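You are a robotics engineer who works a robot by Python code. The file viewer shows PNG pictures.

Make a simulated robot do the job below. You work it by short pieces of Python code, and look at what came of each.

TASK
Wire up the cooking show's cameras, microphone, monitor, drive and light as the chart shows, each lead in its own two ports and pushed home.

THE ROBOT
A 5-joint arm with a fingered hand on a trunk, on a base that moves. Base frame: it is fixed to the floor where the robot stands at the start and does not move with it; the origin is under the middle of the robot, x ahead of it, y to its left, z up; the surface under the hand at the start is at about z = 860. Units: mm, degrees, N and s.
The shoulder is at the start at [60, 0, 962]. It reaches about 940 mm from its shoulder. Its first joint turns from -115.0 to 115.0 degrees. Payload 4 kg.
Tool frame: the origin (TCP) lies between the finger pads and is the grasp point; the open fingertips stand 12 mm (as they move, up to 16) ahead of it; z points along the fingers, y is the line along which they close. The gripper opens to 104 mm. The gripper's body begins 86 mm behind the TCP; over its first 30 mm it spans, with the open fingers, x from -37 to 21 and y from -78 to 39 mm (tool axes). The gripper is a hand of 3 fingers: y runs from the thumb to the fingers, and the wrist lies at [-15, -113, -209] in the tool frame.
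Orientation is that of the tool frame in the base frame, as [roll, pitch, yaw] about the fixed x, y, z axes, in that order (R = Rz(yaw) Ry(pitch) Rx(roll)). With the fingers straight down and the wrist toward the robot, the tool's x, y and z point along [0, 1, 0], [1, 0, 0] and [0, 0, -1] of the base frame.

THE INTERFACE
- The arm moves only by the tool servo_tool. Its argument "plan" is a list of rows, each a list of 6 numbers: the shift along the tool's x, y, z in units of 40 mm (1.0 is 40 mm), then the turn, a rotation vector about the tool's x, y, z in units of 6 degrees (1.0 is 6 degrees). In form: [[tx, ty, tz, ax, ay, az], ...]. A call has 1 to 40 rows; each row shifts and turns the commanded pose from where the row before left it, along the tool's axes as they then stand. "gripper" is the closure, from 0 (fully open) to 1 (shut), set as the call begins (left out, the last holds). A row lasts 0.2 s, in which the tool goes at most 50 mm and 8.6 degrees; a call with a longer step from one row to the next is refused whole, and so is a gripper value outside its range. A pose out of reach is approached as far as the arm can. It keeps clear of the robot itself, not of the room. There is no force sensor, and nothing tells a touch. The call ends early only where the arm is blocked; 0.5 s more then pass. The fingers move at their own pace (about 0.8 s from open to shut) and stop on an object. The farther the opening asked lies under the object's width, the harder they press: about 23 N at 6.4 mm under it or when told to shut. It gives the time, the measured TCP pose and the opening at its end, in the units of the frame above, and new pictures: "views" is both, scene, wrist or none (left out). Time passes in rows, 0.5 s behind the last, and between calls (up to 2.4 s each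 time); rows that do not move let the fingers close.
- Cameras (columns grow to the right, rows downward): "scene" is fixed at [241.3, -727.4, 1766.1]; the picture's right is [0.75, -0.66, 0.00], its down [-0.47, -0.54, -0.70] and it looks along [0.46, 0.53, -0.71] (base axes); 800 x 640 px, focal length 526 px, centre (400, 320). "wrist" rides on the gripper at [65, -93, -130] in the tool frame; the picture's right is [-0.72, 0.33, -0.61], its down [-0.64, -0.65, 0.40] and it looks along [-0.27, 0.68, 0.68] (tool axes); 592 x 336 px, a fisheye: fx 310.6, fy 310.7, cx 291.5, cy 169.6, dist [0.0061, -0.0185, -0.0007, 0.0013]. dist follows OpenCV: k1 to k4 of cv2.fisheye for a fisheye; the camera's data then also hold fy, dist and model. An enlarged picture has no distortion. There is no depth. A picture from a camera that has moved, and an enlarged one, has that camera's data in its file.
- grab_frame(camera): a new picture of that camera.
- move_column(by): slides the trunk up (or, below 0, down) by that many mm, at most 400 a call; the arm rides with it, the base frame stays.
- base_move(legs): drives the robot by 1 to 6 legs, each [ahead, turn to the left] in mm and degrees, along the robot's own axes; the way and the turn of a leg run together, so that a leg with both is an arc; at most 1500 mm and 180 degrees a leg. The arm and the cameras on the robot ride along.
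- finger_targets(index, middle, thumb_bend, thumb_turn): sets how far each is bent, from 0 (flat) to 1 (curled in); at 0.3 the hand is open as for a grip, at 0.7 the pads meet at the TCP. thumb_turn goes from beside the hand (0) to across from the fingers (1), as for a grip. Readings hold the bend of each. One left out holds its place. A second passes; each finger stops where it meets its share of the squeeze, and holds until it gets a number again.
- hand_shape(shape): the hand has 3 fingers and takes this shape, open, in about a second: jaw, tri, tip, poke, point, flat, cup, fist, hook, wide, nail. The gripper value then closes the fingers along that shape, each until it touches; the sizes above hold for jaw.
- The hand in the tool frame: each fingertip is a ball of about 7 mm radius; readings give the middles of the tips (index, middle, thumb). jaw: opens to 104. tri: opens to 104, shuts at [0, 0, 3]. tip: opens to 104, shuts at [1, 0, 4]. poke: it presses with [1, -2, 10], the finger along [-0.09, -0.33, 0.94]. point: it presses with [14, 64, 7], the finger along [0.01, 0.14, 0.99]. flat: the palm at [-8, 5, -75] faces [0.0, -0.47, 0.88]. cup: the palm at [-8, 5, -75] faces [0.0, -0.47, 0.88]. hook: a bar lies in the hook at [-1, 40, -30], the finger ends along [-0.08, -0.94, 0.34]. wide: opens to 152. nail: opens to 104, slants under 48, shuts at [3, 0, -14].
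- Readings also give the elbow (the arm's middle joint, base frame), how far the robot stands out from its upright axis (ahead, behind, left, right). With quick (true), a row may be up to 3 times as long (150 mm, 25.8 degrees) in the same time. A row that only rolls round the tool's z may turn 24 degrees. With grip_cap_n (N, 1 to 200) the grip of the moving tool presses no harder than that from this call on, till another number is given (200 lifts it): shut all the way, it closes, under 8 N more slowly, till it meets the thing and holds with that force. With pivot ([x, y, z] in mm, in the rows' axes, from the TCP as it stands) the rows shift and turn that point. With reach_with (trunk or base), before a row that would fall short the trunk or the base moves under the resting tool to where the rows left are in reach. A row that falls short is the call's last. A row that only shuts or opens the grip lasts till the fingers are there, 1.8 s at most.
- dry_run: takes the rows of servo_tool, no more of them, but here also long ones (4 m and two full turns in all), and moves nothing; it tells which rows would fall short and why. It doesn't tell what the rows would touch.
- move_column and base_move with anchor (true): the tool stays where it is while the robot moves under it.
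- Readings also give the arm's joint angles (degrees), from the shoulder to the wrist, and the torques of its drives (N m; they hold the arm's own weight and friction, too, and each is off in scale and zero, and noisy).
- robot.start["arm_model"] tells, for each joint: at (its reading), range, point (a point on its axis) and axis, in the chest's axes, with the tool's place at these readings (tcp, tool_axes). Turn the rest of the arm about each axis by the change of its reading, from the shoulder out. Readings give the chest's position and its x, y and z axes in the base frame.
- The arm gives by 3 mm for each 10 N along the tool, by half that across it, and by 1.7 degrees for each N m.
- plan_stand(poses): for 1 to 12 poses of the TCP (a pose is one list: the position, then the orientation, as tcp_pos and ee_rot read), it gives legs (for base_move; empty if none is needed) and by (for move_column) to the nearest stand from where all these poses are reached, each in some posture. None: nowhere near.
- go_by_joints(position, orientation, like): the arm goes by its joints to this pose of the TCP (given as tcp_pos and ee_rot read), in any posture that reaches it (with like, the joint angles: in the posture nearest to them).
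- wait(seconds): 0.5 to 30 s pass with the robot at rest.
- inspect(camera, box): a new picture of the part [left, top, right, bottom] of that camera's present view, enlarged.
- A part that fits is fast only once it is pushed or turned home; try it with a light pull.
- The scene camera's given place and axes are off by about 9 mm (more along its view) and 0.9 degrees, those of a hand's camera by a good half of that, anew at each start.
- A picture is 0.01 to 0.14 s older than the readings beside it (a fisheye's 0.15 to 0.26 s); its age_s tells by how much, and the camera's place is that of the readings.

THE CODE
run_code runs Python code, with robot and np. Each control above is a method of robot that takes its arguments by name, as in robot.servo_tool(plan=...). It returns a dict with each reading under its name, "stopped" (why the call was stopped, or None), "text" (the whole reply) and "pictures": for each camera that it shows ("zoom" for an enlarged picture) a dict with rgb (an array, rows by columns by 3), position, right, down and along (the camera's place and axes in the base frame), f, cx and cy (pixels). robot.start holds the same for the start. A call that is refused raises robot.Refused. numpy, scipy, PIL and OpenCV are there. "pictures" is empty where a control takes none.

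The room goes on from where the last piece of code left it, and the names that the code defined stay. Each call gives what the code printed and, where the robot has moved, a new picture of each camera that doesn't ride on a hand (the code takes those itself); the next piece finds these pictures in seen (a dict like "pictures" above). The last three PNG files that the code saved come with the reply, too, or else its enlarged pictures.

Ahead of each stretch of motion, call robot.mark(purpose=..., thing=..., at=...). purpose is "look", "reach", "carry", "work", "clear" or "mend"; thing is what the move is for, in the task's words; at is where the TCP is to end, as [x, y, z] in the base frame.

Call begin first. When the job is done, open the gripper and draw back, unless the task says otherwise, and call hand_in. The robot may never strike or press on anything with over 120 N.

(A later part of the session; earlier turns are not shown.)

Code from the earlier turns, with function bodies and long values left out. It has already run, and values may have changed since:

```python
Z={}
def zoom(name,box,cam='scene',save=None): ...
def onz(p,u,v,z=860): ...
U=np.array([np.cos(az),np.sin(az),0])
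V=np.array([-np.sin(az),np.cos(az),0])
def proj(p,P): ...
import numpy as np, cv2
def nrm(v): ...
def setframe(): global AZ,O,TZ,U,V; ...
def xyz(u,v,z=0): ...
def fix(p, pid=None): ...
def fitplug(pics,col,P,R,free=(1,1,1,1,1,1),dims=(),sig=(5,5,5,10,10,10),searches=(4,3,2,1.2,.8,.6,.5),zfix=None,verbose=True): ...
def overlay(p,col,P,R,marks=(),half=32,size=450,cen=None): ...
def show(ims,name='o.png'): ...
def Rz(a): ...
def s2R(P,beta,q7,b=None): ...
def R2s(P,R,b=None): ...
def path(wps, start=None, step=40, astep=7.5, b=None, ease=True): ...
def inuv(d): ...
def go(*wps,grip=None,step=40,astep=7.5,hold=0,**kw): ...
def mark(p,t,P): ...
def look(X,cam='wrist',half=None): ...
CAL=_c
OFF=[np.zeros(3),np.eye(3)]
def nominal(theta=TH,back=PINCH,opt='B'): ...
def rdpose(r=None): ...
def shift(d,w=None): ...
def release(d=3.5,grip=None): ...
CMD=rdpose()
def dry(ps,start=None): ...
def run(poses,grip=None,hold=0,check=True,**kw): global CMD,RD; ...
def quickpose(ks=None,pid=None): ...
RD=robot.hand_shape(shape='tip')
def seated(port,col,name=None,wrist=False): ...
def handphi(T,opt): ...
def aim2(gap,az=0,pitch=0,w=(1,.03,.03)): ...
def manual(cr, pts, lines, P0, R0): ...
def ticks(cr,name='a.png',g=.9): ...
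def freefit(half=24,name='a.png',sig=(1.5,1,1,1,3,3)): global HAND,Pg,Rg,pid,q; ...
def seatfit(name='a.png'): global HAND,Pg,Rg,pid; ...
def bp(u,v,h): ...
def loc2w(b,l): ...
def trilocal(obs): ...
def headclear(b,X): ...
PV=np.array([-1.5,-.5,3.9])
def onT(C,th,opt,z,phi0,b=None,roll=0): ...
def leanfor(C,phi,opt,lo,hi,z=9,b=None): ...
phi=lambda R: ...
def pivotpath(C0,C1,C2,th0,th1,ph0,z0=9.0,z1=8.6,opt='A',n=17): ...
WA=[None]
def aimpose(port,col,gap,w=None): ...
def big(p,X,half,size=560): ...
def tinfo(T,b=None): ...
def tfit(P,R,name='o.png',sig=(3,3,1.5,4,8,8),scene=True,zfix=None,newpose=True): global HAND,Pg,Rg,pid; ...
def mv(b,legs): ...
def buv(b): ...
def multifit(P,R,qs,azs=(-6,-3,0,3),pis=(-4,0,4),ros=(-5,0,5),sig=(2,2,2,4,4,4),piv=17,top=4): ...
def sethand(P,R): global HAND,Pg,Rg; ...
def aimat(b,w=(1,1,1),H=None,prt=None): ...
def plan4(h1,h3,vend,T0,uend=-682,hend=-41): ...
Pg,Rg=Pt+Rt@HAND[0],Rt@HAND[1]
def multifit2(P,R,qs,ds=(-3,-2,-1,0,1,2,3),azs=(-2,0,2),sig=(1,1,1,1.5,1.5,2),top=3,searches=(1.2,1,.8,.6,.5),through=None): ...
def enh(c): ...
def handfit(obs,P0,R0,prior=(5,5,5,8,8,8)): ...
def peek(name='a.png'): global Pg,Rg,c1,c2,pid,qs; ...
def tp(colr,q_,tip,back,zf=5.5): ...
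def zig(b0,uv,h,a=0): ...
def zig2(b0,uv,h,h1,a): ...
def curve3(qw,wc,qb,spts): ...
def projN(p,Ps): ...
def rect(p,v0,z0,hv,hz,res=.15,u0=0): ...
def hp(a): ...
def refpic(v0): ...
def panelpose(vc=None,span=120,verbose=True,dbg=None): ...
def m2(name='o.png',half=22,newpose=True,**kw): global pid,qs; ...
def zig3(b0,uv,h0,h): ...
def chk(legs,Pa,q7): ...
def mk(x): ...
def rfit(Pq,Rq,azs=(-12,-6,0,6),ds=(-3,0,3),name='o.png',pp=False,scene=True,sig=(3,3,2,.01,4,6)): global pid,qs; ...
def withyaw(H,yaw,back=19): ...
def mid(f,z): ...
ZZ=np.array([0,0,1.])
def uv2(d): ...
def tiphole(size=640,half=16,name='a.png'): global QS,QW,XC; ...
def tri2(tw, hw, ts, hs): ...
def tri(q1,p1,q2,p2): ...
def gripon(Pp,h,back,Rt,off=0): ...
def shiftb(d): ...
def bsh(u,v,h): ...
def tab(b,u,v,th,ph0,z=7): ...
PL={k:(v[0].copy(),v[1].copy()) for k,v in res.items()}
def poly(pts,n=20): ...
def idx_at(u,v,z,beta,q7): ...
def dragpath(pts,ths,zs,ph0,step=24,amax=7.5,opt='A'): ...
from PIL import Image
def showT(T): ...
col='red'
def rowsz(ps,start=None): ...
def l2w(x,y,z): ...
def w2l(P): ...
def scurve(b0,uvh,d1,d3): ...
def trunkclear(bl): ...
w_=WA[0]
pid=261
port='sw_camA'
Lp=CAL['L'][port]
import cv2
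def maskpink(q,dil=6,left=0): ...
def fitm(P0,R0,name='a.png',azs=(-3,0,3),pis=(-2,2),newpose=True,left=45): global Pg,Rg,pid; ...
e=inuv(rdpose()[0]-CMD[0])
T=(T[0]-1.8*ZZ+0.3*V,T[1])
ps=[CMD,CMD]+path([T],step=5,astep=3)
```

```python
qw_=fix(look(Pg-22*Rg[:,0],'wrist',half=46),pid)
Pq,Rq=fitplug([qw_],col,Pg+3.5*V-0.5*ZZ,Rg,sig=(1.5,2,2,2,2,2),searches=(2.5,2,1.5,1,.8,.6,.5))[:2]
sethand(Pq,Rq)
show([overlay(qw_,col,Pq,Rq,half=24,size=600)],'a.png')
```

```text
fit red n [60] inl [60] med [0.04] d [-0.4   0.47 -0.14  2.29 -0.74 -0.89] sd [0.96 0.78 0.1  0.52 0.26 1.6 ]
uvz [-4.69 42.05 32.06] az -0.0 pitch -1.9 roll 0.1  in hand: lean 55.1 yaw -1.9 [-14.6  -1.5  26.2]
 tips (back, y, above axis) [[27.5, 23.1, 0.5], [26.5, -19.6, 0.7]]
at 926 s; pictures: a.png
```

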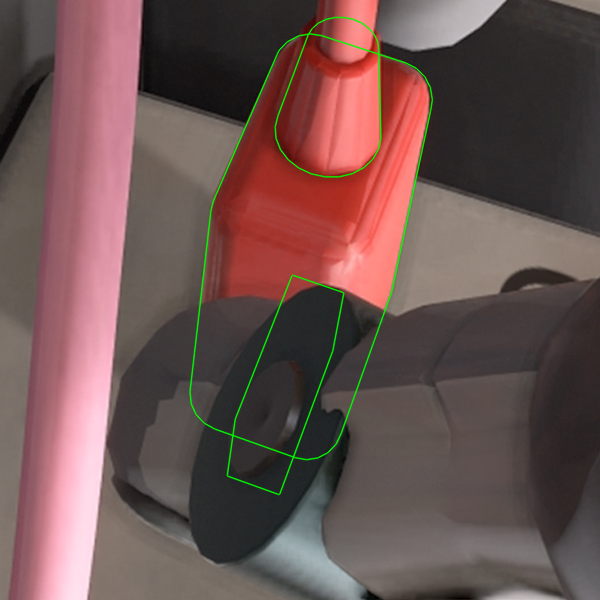

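```python
d0=np.array([0.8,-1.0,0.0])
ps=[shift(uv2(d0),w_)]*4+[shift(uv2(d0+np.array([12.5,-2.8,0.0])*k/8),w_) for k in range(1,9)]
run(ps,grip=1.0,grip_cap_n=200,hold=2)
fitm(xyz(-0.6,38.6,31.3),Rz(AZ),left=0,pis=(-2,1),azs=(-2,1))
```

```text
t 929.1 tcp uvz [-25.34  37.33  35.91] err [-6.31  3.09  0.69] [-0.17  0.3   0.25] late [-0.18 -0.26 -2.12] w 14.2 
 panel pose 278 2 patches, dp [-0.57 -1.21  0.44] [-0.05  0.01  0.03] rms 0.10 | ports: pose 278 0 ports, dp [0. 0. 0. 0. 0. 0.] max res 0.0
fit red n [46, 52] inl [46, 47] med [0.06, 0.08] d uvz [ 0.04 38.68 31.69] az 2.5 pitch -1.4 roll 0.7 tip [9.02 0.45 0.16]
fit red n [46, 52] inl [46, 47] med [0.06, 0.08] d uvz [ 0.04 38.7  31.68] az 2.6 pitch -1.4 roll 0.7 tip [9.02 0.48 0.15]
fit red n [46, 52] inl [46, 47] med [0.07, 0.09] d uvz [ 0.04 38.67 31.7 ] az 2.5 pitch -1.4 roll 0.7 tip [9.02 0.43 0.18]
uvz [ 0.04 38.68 31.69] az 2.5 pitch -1.4 roll 0.7  in hand: lean 54.7 yaw 1.1 [-11.8   1.9  23.7]
 tips (back, y, above axis) [[23.6, 11.4, 0.9], [25.7, -14.5, 1.7]]
[15.2, -20.09, 1.24, -7.24, 0.09, -1.54, -0.46]
at 929 s; pictures: scene, a.png
```

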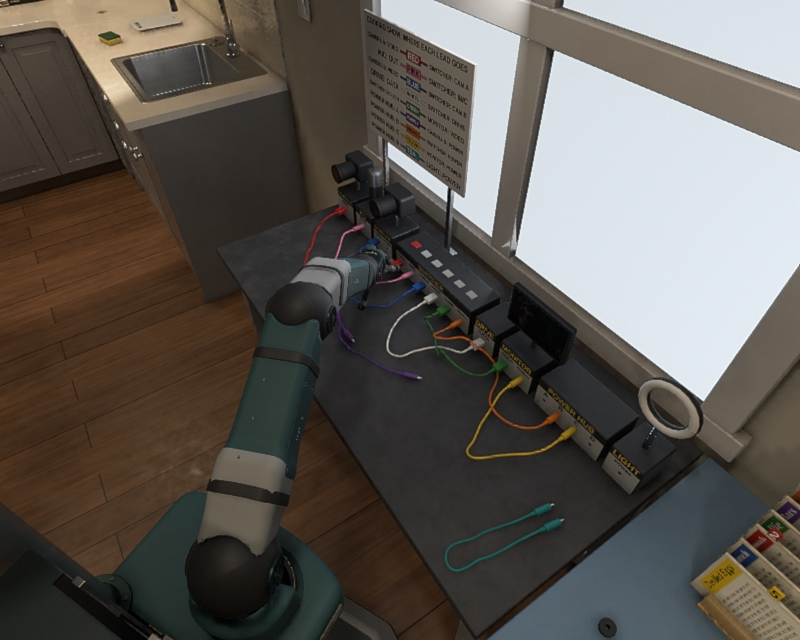

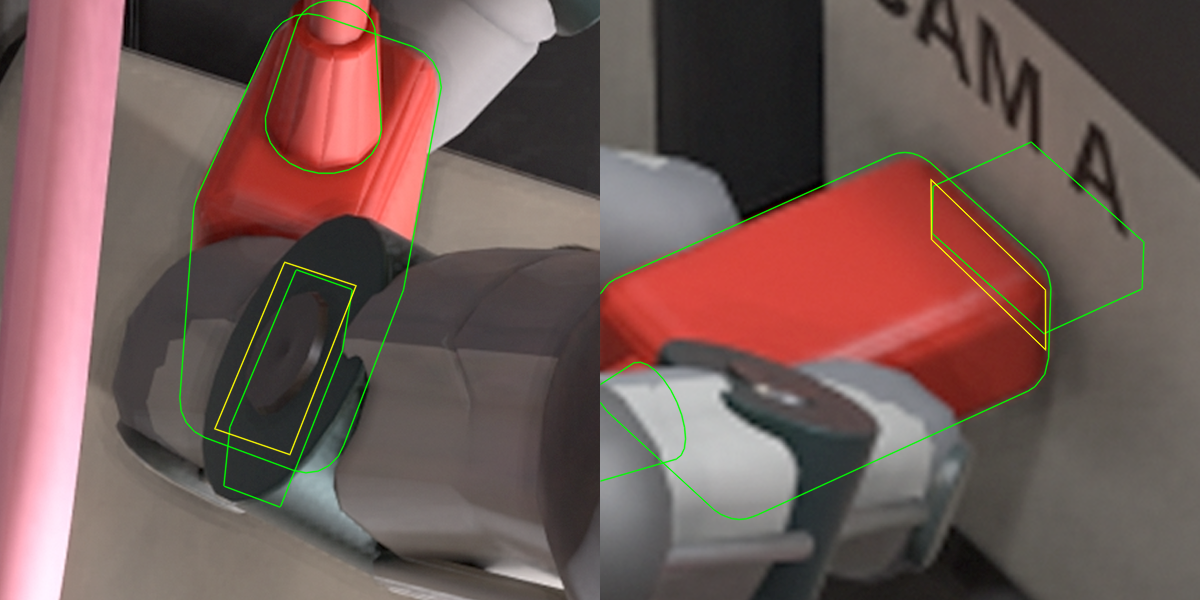

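```python
ps=[shift(uv2(np.array([-11.0,3.2,0])*k/4),w_) for k in range(1,5)]
run(ps,hold=2)
fitm(xyz(-0.3,38.6,31.3),Rz(AZ),left=0,pis=(-2,1),azs=(-2,1))
```

```text
t 930.6 tcp uvz [-26.88  37.8   35.52] err [3.12 0.52 0.16] [-0.1   0.05  0.11] late [-0.04  0.57 -0.22] w 13.8 
 panel pose 279 0 patches, dp [0. 0. 0.] [0. 0. 0.] rms 0.00 | ports: pose 279 0 ports, dp [0. 0. 0. 0. 0. 0.] max res 0.0
fit red n [45, 54] inl [42, 50] med [0.08, 0.07] d uvz [-0.4  37.99 32.36] az 1.7 pitch -1.0 roll -1.6 tip [ 8.59 -0.36  0.9 ]
fit red n [45, 54] inl [42, 50] med [0.09, 0.07] d uvz [-0.39 38.05 32.32] az 1.9 pitch -1.1 roll -1.4 tip [ 8.6  -0.29  0.85]
fit red n [44, 54] inl [41, 51] med [0.09, 0.07] d uvz [-0.42 37.95 32.4 ] az 1.6 pitch -0.9 roll -1.6 tip [ 8.57 -0.43  0.96]
uvz [-0.4  37.99 32.36] az 1.7 pitch -1.0 roll -1.6  in hand: lean 54.3 yaw 0.1 [-13.3  -0.6  23.1]
 tips (back, y, above axis) [[22.5, 14.7, 0.2], [24.7, -11.0, 1.5]]
[-2.93, -18.63, 1.32, -5.04, 0.06, -0.49, -0.08]
at 931 s; pictures: scene, a.png
```

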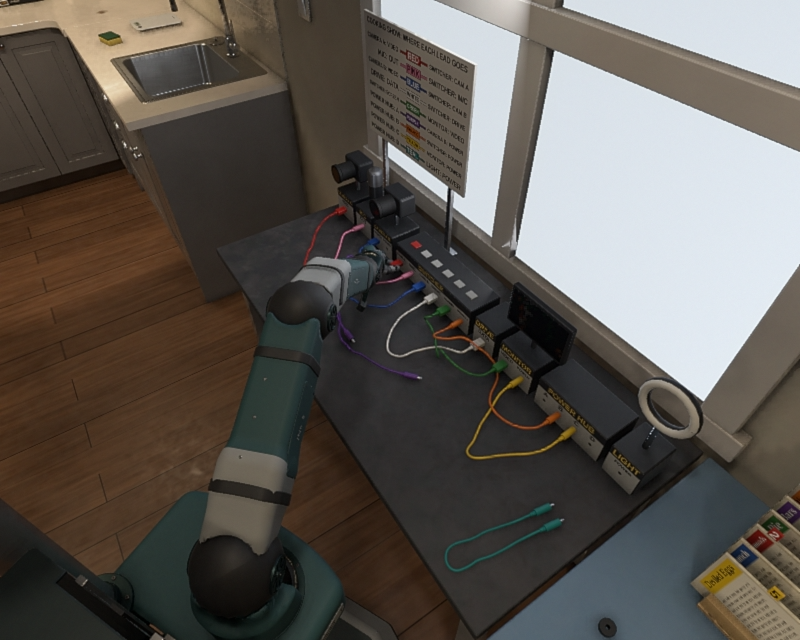

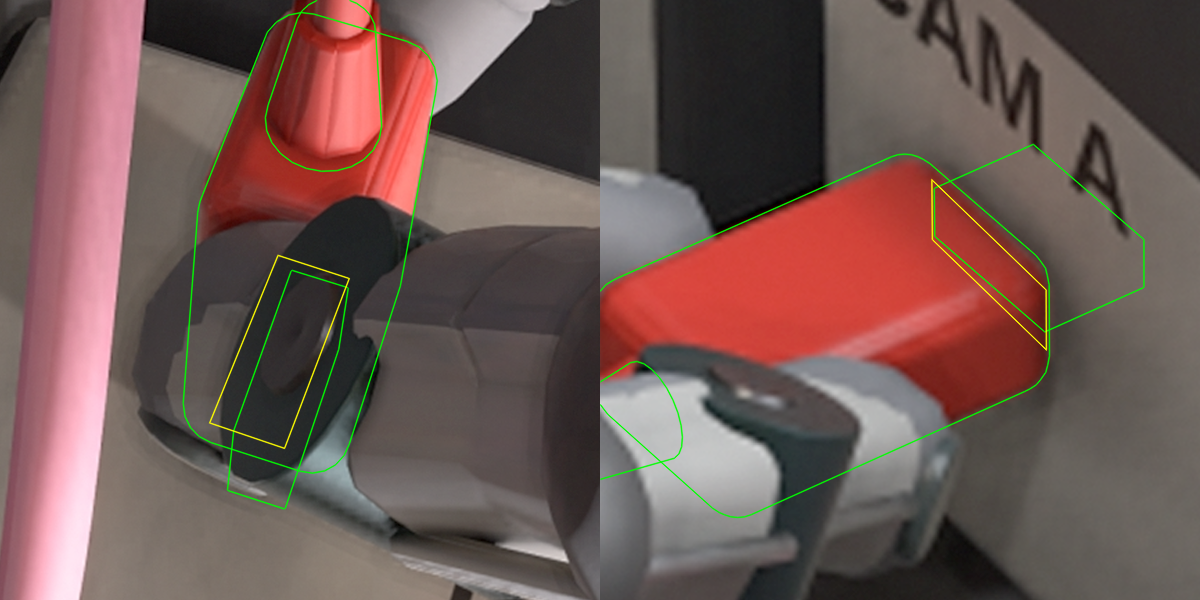

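```python
release(3,grip=0.725)
OFF[0]*=0;OFF[1]=np.eye(3); WA[0]=None
col='purple'; port='camB_power'; Lp=CAL['L'][port]
PA,RA=PL['PuA']; ph=phi(RA); C0=(PA-17*RA[:,0])[:2]; th0=-41
G=onT(C0,th0,'A',6.0,ph); print(tinfo(G),handphi(G,'A'))
mark('reach','purple lead, first plug',G[0])
be,q7_,_,_=R2s(*CMD)
Pm=CMD[0]-16*U+np.array([0,0,28.]); Pn=CMD[0]-75*U-25*V+np.array([0,0,60.])
Ga=(G[0]+np.array([0,0,34.]),G[1])
ps=path([(Pm,s2R(Pm,be-4,q7_)),(Pn,s2R(Pn,be-10,q7_+22)),Ga],step=32,astep=8); print(len(ps),dry(ps))
run(ps[:3]); run(ps[3:],grip=0.78,hold=2) if False else None
```

```text
t 931.6 tcp uvz [-28.93  39.47  36.16] err [-1.94  2.21  0.8 ] [0.   0.01 0.06] late [-2.35  1.19 -0.98] w 28.7 
tcp [-226.  -85.   10.] D 405 ok True q [-17.  36. 121. -30.  55.] beta 53 cam [-318. -127.  150.] -86.95260202817349
18 every row is in reach
t 932.7 tcp uvz [-73.69  27.15  81.22] err [1.08 3.36 0.62] [0.26 0.01 0.13] late [ 0.18  0.62 -0.72] w 29.0
at 933 s; pictures: scene
```

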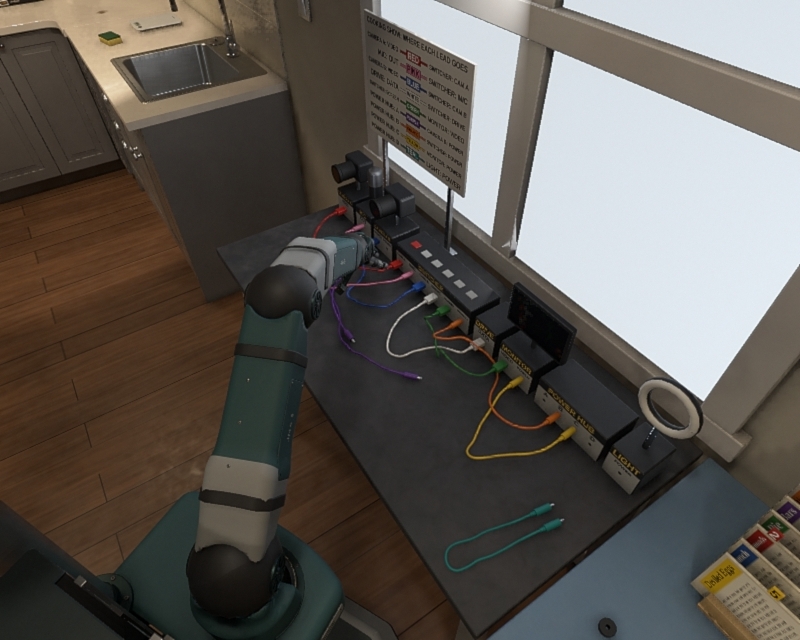

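```python
zoom('pu',[310,290,430,390]); qs=fix(Z['pu'])
PA,RA,oa=tp('purple',qs,(297,328),(247,262),zf=5.6)
seated('sw_camA','red')
ph=phi(RA); C0=(PA-17*RA[:,0])[:2]
G=onT(C0,th0,'A',6.0,ph); Ga=(G[0]+np.array([0,0,32.]),G[1])
be,q7_,_,_=R2s(*CMD)
Pn=xyz(-140,-15,92)
ps=path([(Pn,s2R(Pn,be-5,q7_+40)),Ga],step=32,astep=8); print(len(ps),dry(ps))
run(ps,grip=0.78,hold=2)
rfit(PA,RA,name='a.png',azs=(-6,0,6),pp=False)
r2=robot.grab_frame(camera='wrist')
Image.fromarray(r2['pictures']['wrist']['rgb']).resize((1184,672)).save('/tmp/w.png')
```

```text
purple uvz [-228.13 -100.38    5.87] az -91.8 pitch 1.0 roll 0.0
sw_camA red uvz [ 0.27 38.75 31.3 ] az -0.0 pitch -1.2 roll 0.2
15 every row is in reach
t 936.5 tcp uvz [-225.51  -85.18   41.94] err [ 1.51 -0.4   0.02] [ 0.21 -0.08  0.04] late [ 2.47 -1.23 -0.09] w 22.6 
 pose 280 1 ports, dp [-0.23  0.46  0.01  0.    0.    0.04] max res 0.1
   n [0, 0] inl [0, 0] med [None, None] uvz [-232.12 -100.5     8.52] az -97.8 pitch 1.0 roll 0.0
   n [0, 0] inl [0, 0] med [None, None] uvz [-229.51 -100.72    8.52] az -91.8 pitch 1.0 roll 0.0
uvz [-232.12 -100.5     8.52] az -97.8 pitch 1.0 roll 0.0  in hand: lean -42.2 yaw -11.0 [-33.6  -7.2  15. ]
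 tips (back, y, above axis) [[21.3, 25.2, 31.3], [14.1, -11.4, 31.0]]
[[-0.1, 18.0, 3.2], [-9.1, -4.4, -46.6], [-0.4, -18.6, 3.2]] [0.61, 0.93, 0.62, 1.0] 22.6
at 936 s; pictures: scene, pu.png, a.png, w.png
```

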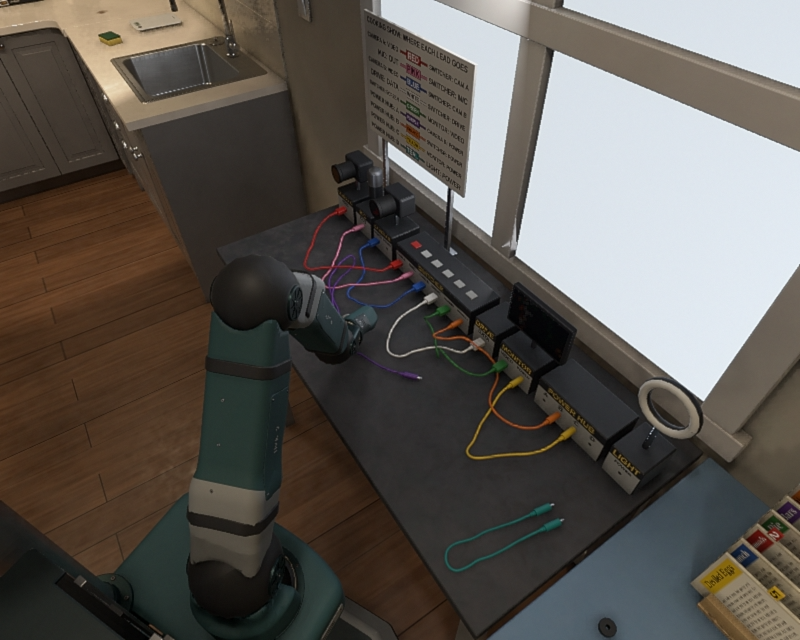

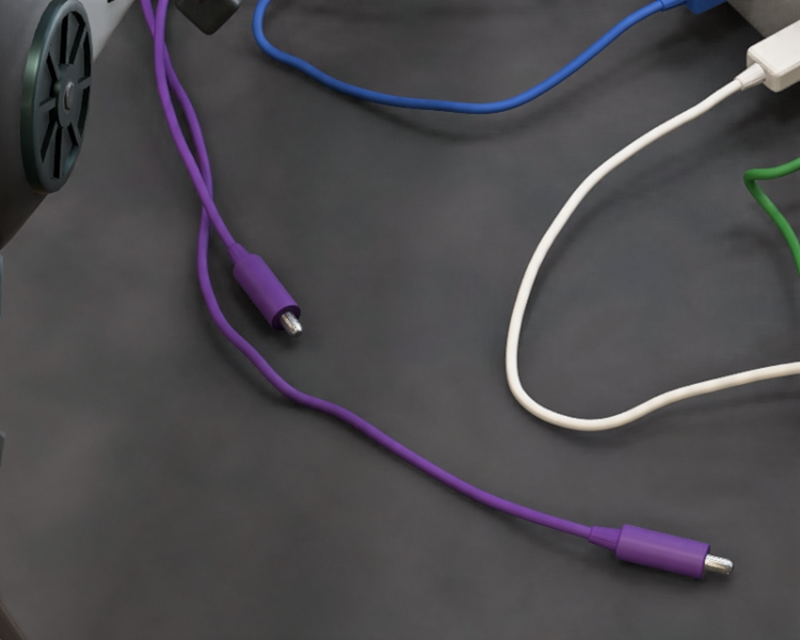

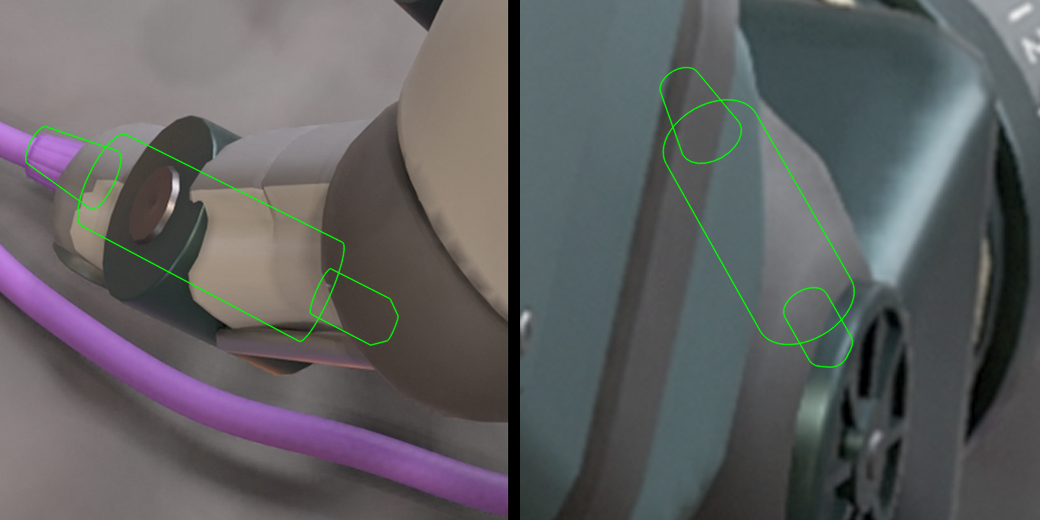

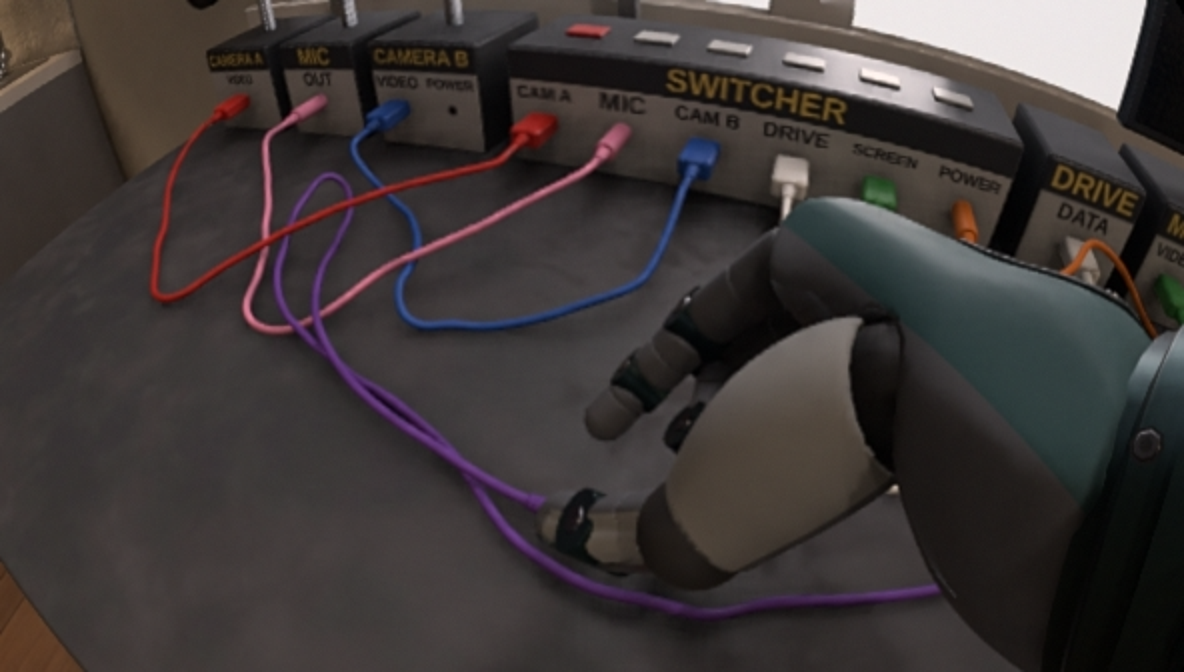

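```python
qwf=fix(r2['pictures']['wrist'],pid)
zoom('pw',[215,205,375,335],cam='wrist'); qw=fix(Z['pw'],pid); qs=fix(Z['pu'])
def centre(q,pts,half=7):
    a=q['rgb'].astype(float); sc=np.clip((a[...,0]+a[...,2])/2-a[...,1]-22,0,None); out=[]
    for i,(x,y) in enumerate(pts):
        p0=np.array(pts[max(i-1,0)],float); p1=np.array(pts[min(i+1,len(pts)-1)],float); t=nrm(p1-p0); n=np.array([-t[1],t[0]])
        s=np.arange(-half,half+.1,.5); P=np.array([x,y])+s[:,None]*n
        w=cv2.remap(sc.astype(np.float32),P[:,0].astype(np.float32)[None],P[:,1].astype(np.float32)[None],cv2.INTER_LINEAR)[0]; w=(w>0.4*w.max())*1.
        out.append(tuple((P*w[:,None]).sum(0)/w.sum()))
    return out
sp=centre(qs,[(204,235),(202,265),(207,297),(218,322),(236,341),(262,366),(292,394)],half=11)
Image.fromarray(Z['pw']['rgb']).save('/tmp/a.png')
for (x,y) in sp:
    print([ (z,np.round(RA.T@(onz(qs,x,y,TZ+z)-PA),1)[:2].tolist(),np.round(proj(qw,onz(qs,x,y,TZ+z))[:2]).tolist()) for z in (2,6,10)])
print(proj(qw,PA-38*RA[:,0]))
```

```text
[(2, [-55.2, -5.3], [114.0, 207.0]), (6, [-51.6, -6.8], [123.0, 208.0]), (10, [-48.0, -8.2], [132.0, 209.0])]
[(2, [-42.0, -12.5], [153.0, 260.0]), (6, [-38.5, -13.9], [163.0, 263.0]), (10, [-34.9, -15.3], [173.0, 265.0])]
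[(2, [-26.8, -17.3], [210.0, 312.0]), (6, [-23.4, -18.7], [222.0, 315.0]), (10, [-19.9, -20.0], [234.0, 319.0])]
[(2, [-14.3, -19.3], [266.0, 348.0]), (6, [-10.9, -20.6], [279.0, 352.0]), (10, [-7.5, -22.0], [293.0, 357.0])]
[(2, [-3.0, -18.2], [326.0, 368.0]), (6, [0.3, -19.6], [340.0, 373.0]), (10, [3.7, -20.9], [356.0, 378.0])]
[(2, [12.5, -16.3], [412.0, 394.0]), (6, [15.8, -17.7], [428.0, 399.0]), (10, [19.1, -19.1], [446.0, 405.0])]
[(2, [29.4, -13.0], [511.0, 417.0]), (6, [32.7, -14.4], [530.0, 423.0]), (10, [35.9, -15.8], [551.0, 429.0])]
[199.36 206.7 ]
at 936 s; pictures: pw.png, a.png
```

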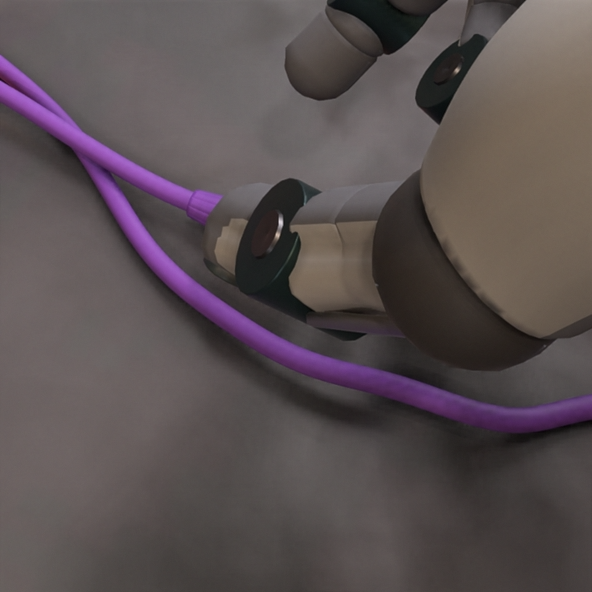

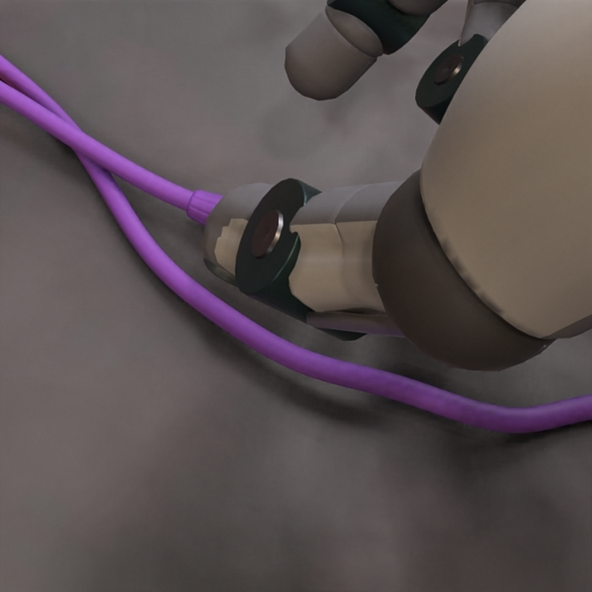

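```python
OFF[0]*=0;OFF[1]=np.eye(3)
C0=(PA-17*RA[:,0]+0.6*RA[:,1])[:2]
G=onT(C0,th0,'A',5.6,ph)
go(G,grip=0.815,step=9,hold=2)
print(RD['joint torques'])
rfit(PA,RA,name='a.png',azs=(-4,0,4),pp=False,scene=False,sig=(1.5,1.5,1,0.01,2,4))
```

```text
t 938.0 tcp uvz [-225.09  -82.35   13.65] err [1.33 2.46 4.12] [ 0.32 -0.1  -0.06] late [0.98 2.23 1.91] w 18.6 
[-1.15, -10.25, 1.37, -2.45, 0.08, -0.16, -0.23]
 pose 281 1 ports, dp [ 0.11 -0.9  -1.   -0.04  0.07 -0.07] max res 0.1
   n [45] inl [44] med [0.02] uvz [-227.2   -99.03    3.33] az -92.2 pitch 1.2 roll 0.0
   n [45] inl [44] med [0.03] uvz [-227.41  -99.07    3.65] az -92.5 pitch 1.8 roll -0.1
uvz [-227.2   -99.03    3.33] az -92.2 pitch 1.2 roll 0.0  in hand: lean -42.5 yaw -5.1 [-17.9  -3.2  -3.3]
 tips (back, y, above axis) [[19.3, 19.4, 6.5], [16.8, -14.6, 8.0]]
[[-0.5, 16.2, 3.8], [-9.1, -4.4, -46.6], [0.9, -17.8, 3.1]] [0.62, 0.93, 0.63, 1.0] 18.6
at 938 s; pictures: scene, a.png
```

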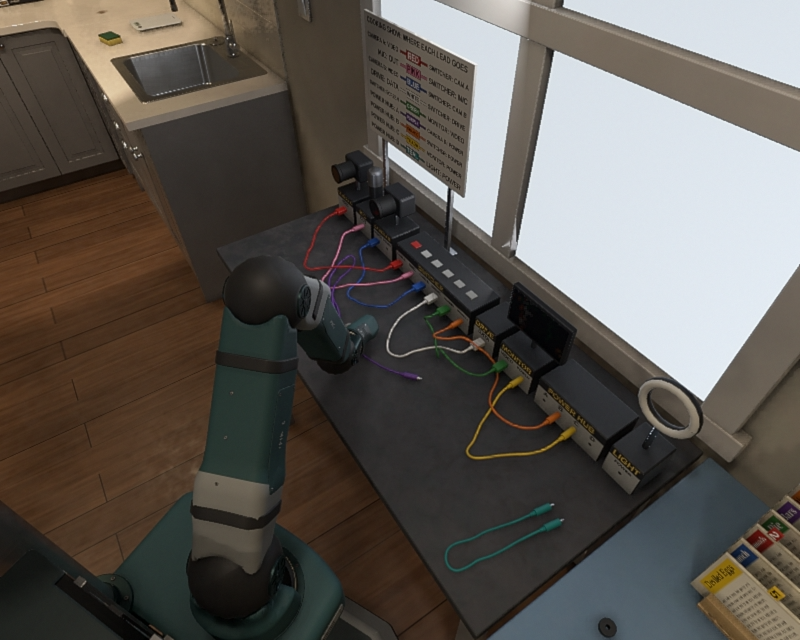

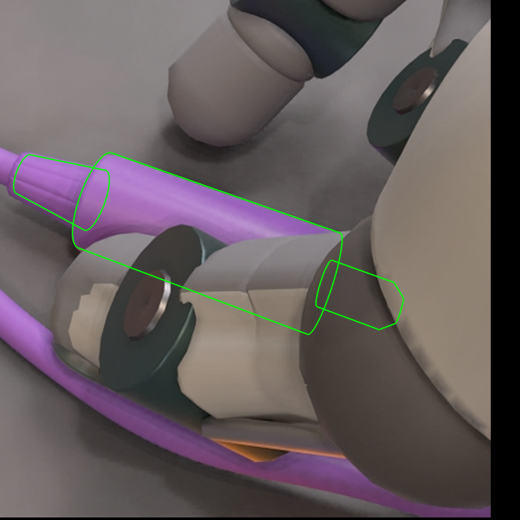

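```python
T=(CMD[0]-1.2*RA[:,1]-0.8*ZZ,CMD[1])
run([T]*4,grip=1.0,grip_cap_n=3.5,hold=1)
print(RD['joint torques'])
rfit(PA,RA,name='a.png',azs=(-4,0,4),pp=False,scene=False,sig=(1.5,1.5,0.6,0.01,2,4),ds=(-1,0,1))
```

```text
t 939.5 tcp uvz [-225.27  -82.06   13.58] err [2.35 2.71 4.85] [ 0.4  -0.2  -0.03] late [1.04 2.25 1.94] w 5.8 
[-0.2, -10.21, 1.41, -1.99, 0.07, -0.04, -0.25]
 pose 282 1 ports, dp [ 0.08 -0.9  -1.09 -0.04  0.07 -0.06] max res 0.1
   n [31] inl [31] med [0.02] uvz [-226.27  -99.45    5.27] az -91.6 pitch 1.2 roll -0.0
   n [31] inl [31] med [0.03] uvz [-227.56 -100.07    7.12] az -92.1 pitch 1.7 roll -0.1
uvz [-226.27  -99.45    5.27] az -91.6 pitch 1.2 roll -0.0  in hand: lean -42.5 yaw -4.6 [-17.1  -2.1  -5.4]
 tips (back, y, above axis) [[20.7, 12.5, 4.9], [18.1, -9.7, 7.2]]
[[0.8, 10.4, 4.3], [-8.6, -3.2, -51.9], [1.7, -11.8, 2.1]] [0.67, 0.96, 0.67, 1.0] 5.8
at 939 s; pictures: scene, a.png
```

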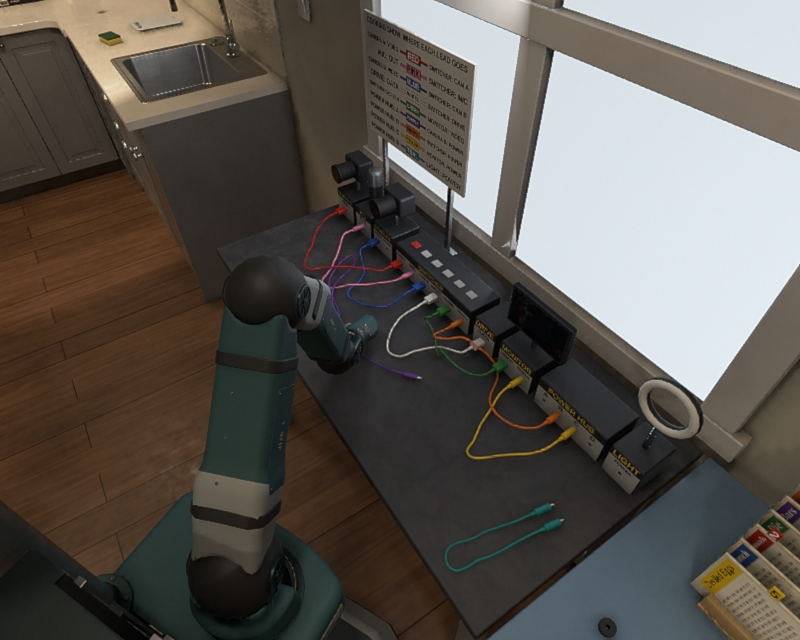

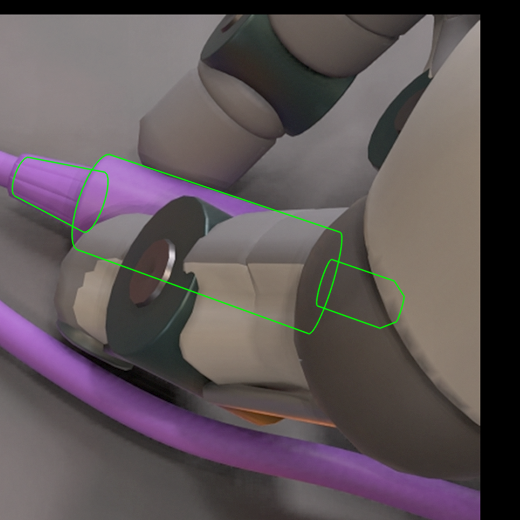

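```python
C0=(CMD[0]+CMD[1]@PV)[:2]; ph=handphi(CMD,'A')
ps=pivotpath(C0,xyz(-216,-81)[:2],xyz(-205,-78)[:2],th0,-6,ph,z0=7.5,z1=8.0,n=9)
print(rowsz(ps),tinfo(ps[-1]),handphi(ps[-1],'A'),dry(ps))
mark('work','purple lead, first plug (turn it toward its port)',ps[-1][0])
run(ps,grip_cap_n=3.5,hold=2)
T_=rdpose(); H=withyaw(nominal(-6,19,'A'),-7,19)
rfit(T_[0]+T_[1]@H[0]-3*ZZ,T_[1]@H[1],name='a.png',azs=(-8,0,8),pp=False,scene=True,sig=(3,3,1.5,0.01,3,6))
r2=robot.grab_frame(camera='wrist')
Image.fromarray(r2['pictures']['wrist']['rgb']).resize((1184,672)).save('/tmp/w.png')
```

```text
(array([4.5, 4.7, 4.9, 5.1, 5.4, 5.7, 6. , 6.3, 6.5]), array([4.1, 2.9, 2.8, 2.7, 2.7, 2.6, 2.5, 2.4, 2.3])) tcp [-205.  -77.   12.] D 488 ok True q [-18.  36. 104.   3.  10.] beta 37 cam [-310.  -93.  148.] -53.070779455802494 every row is in reach
t 941.9 tcp uvz [-205.05  -74.65   12.08] err [0.2  2.18 0.05] [ 0.02 -0.15  0.2 ] late [-1.56  1.99 -0.85] w 5.9 
 pose 283 1 ports, dp [ 1.   -1.48  1.03  0.05 -0.06 -0.13] max res 0.2
   n [31, 56] inl [31, 43] med [0.06, 0.19] uvz [-192.59  -92.95    4.68] az -54.6 pitch 0.1 roll 0.1
   n [31, 56] inl [31, 43] med [0.07, 0.19] uvz [-192.66  -93.      4.8 ] az -54.5 pitch -0.1 roll 0.1
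uvz [-192.59  -92.95    4.68] az -54.6 pitch 0.1 roll 0.1  in hand: lean -6.0 yaw -1.6 [-21.1  -1.3   6.3]
 tips (back, y, above axis) [[21.9, 11.7, 4.3], [20.9, -11.0, 5.8]]
[[0.8, 10.4, 4.3], [-9.2, -3.8, -52.8], [0.6, -12.3, 2.7]] [0.67, 0.97, 0.67, 1.0] 5.9
at 942 s; pictures: scene, a.png, w.png
```

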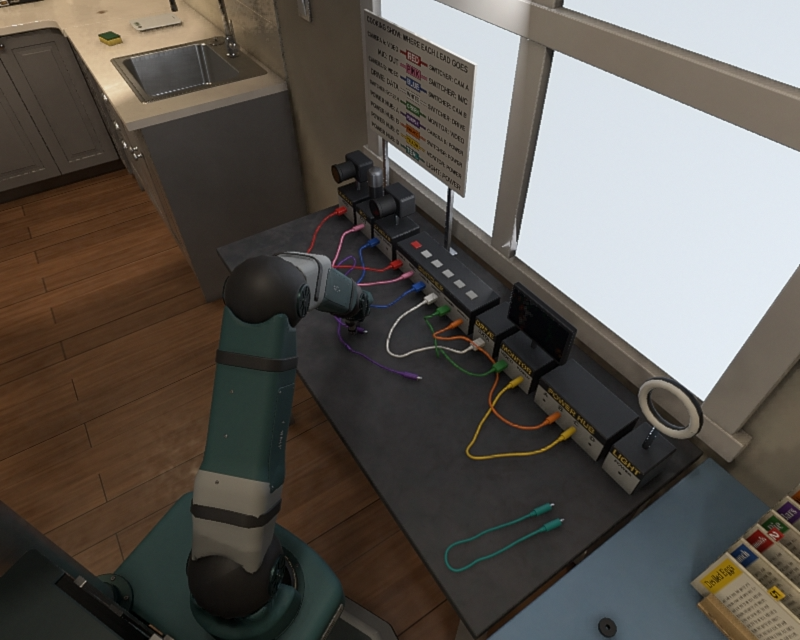

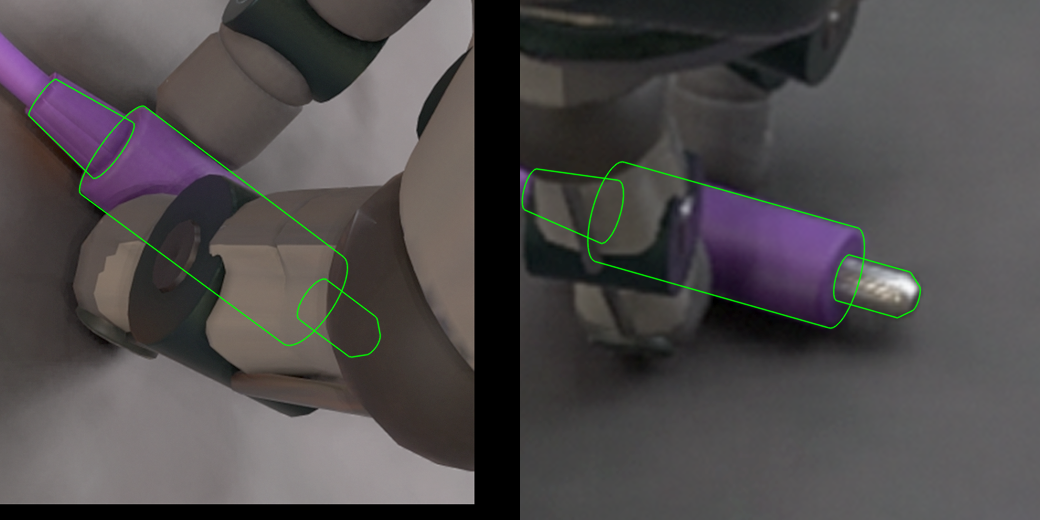

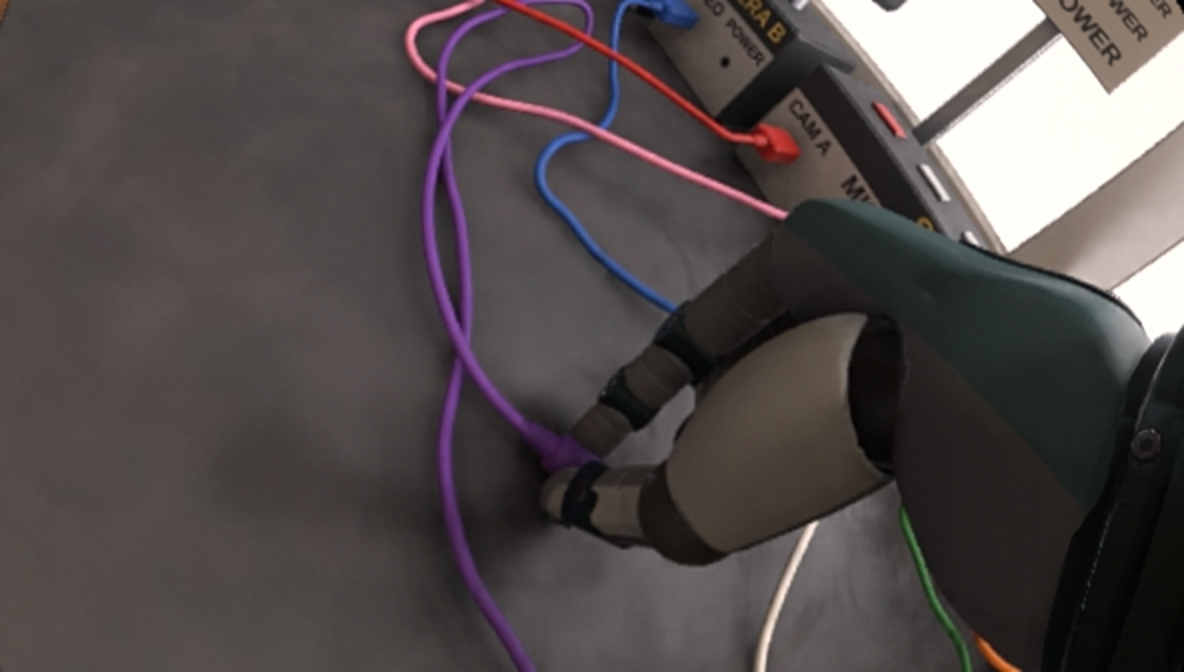

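```python
P_,R_=Pg.copy(),Rg.copy(); ph=phi(R_)
C0=(P_-16*R_[:,0]-np.array([0,1,0])*0)[:2]-0.5*V[:2]
th0=-11
G=onT(C0,th0,'A',5.6,ph); print(handphi(G,'A'))
mark('reach','purple lead, first plug (lower grip)',G[0])
run([CMD,CMD]+path([G],step=4,astep=3),grip=0.78,hold=2)
print(RD['joint torques'])
rfit(P_,R_,name='a.png',azs=(-10,-5,0),pp=False,scene=True,sig=(3,3,1.0,0.01,3,6))
```

```text
-60.19985088548222
t 944.8 tcp uvz [-202.33  -76.42   12.18] err [-0.54  3.12  2.46] [ 0.23  0.2  -0.08] late [-0.01  1.36 -0.26] w 25.1 
[-0.52, -11.81, 1.42, -2.51, 0.04, -0.08, -0.17]
 pose 284 1 ports, dp [ 0.65 -1.11  0.44  0.02 -0.02 -0.1 ] max res 0.1
   n [38, 65] inl [29, 27] med [0.17, 0.37] uvz [-196.64  -96.82    1.31] az -70.5 pitch -2.0 roll 0.0
   n [33, 64] inl [24, 29] med [0.14, 0.33] uvz [-197.71  -99.28    4.5 ] az -70.4 pitch -1.0 roll 0.0
uvz [-196.64  -96.82    1.31] az -70.5 pitch -2.0 roll 0.0  in hand: lean -9.3 yaw -10.1 [-21.1  -5.3   7.3]
 tips (back, y, above axis) [[25.3, 23.9, 6.5], [16.4, -15.7, 7.5]]
[[1.1, 18.6, 4.4], [-9.4, -3.0, -47.3], [-0.7, -21.0, 3.1]] [0.61, 0.93, 0.6, 1.0] 25.1
at 945 s; pictures: scene, a.png
```

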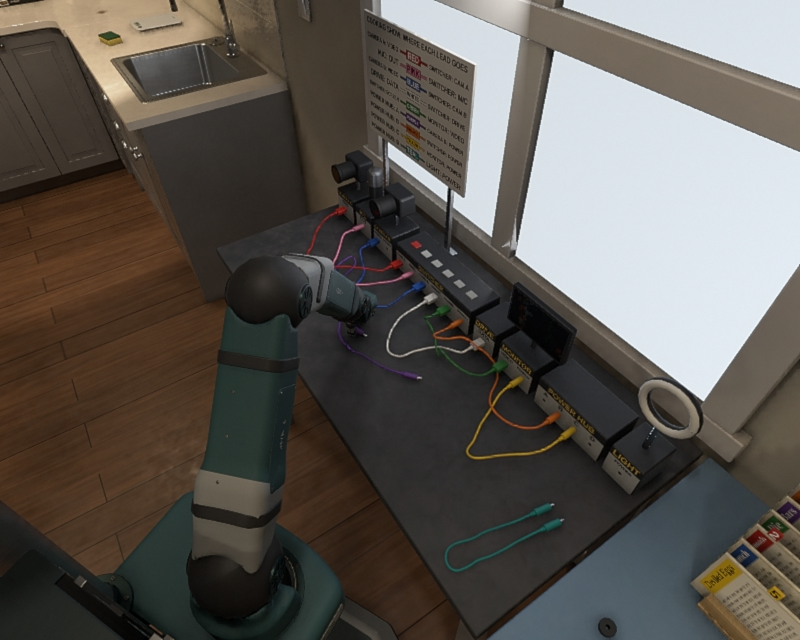

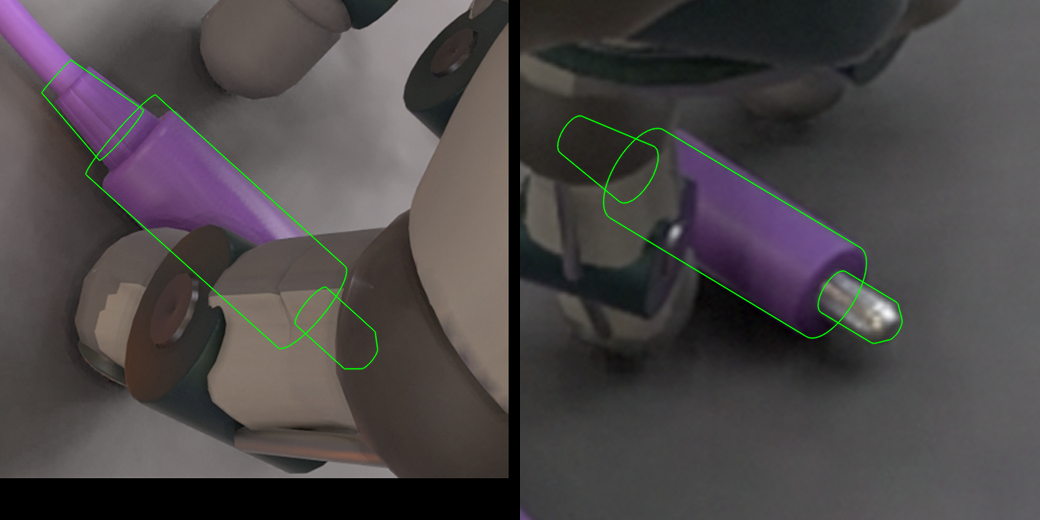

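```python
R0=Rz(AZ-77); P0=xyz(-198.5,-100,5.3)
qw_=fix(look(P0-18*R0[:,0],'wrist',half=46),pid); qs_=fix(look(P0-10*R0[:,0],'scene',half=12))
Pq,Rq=fitplug([qw_,qs_],col,P0,R0,sig=(3,3,0.5,0.01,1,5),searches=(3,2,1.5,1,.8,.6,.5))[:2]
sethand(Pq,Rq); Pg,Rg=Pq,Rq
show([overlay(q_,col,Pq,Rq,half=28,size=520) for q_ in (qw_,qs_)],'a.png')
```

```text
fit purple n [32, 47] inl [26, 38] med [0.14, 0.16] d [-0.1  -1.06 -0.15  0.   -0.14  5.67] sd [0.13 0.18 0.27 0.91 0.66]
uvz [-198.13  -99.74    5.19] az -71.3 pitch 0.1 roll -0.0  in hand: lean -11.4 yaw -11.0 [-22.1  -8.1   3.2]
 tips (back, y, above axis) [[27.7, 26.7, 3.4], [18.1, -12.9, 4.3]]
at 945 s; pictures: a.png
```

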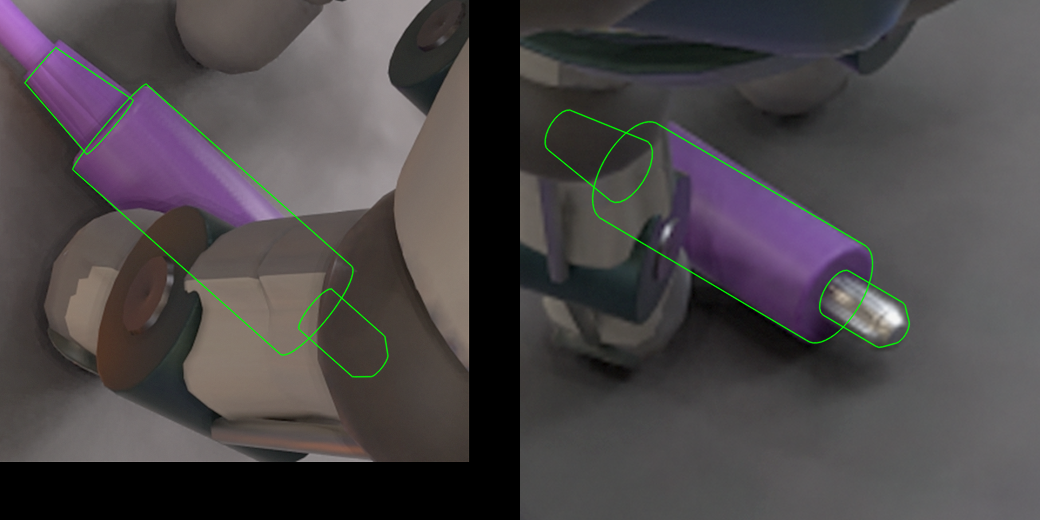

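```python
R_=Rz(AZ-75); P_=Pg.copy(); ph=-75
C0=(P_-16*R_[:,0]-1.0*R_[:,1])[:2]-1.2*V[:2]
th0=-28
G=onT(C0,th0,'A',6.6,ph); print(handphi(G,'A'))
Gm=onT(((CMD[0]+CMD[1]@PV)[:2]+C0)/2,-20,'A',9.5,ph)
run(path([Gm,G],step=5,astep=6),hold=2)
print(RD['joint torques'])
pid=quickpose()
qw_=fix(look(P_-18*R_[:,0],'wrist',half=46),pid); qs_=fix(look(P_-10*R_[:,0],'scene',half=12))
Pq,Rq=fitplug([qw_,qs_],col,P_,R_,sig=(3,3,0.5,0.01,1,5),searches=(4,3,2,1.5,1,.8,.6,.5))[:2]
sethand(Pq,Rq); Pg,Rg=Pq,Rq
show([overlay(q_,col,Pq,Rq,half=28,size=520) for q_ in (qw_,qs_)],'a.png')
```

```text
-79.21223744333146
t 946.6 tcp uvz [-200.25  -83.81   13.13] err [2.4  2.34 2.39] [ 0.08 -0.03 -0.06] late [1.63 1.59 0.5 ] w 23.6 
[-0.82, -12.57, 1.27, -3.09, 0.05, -0.36, -0.17]
 pose 285 1 ports, dp [-0.15 -0.04 -0.43 -0.02  0.03  0.  ] max res 0.0
 fit purple n [59, 0] inl [59, 0] med [0.02, None] d [-0.55 -0.53  0.11  0.   -0.22  0.52] sd [0.1  0.26 0.4  0.95 0.65]
uvz [-198.65  -99.31    5.36] az -74.5 pitch 0.2 roll -0.0  in hand: lean -28.3 yaw 4.8 [-17.1  -1.2  -0.8]
 tips (back, y, above axis) [[15.9, 19.2, 4.3], [18.9, -19.1, 5.0]]
at 947 s; pictures: scene, a.png
```

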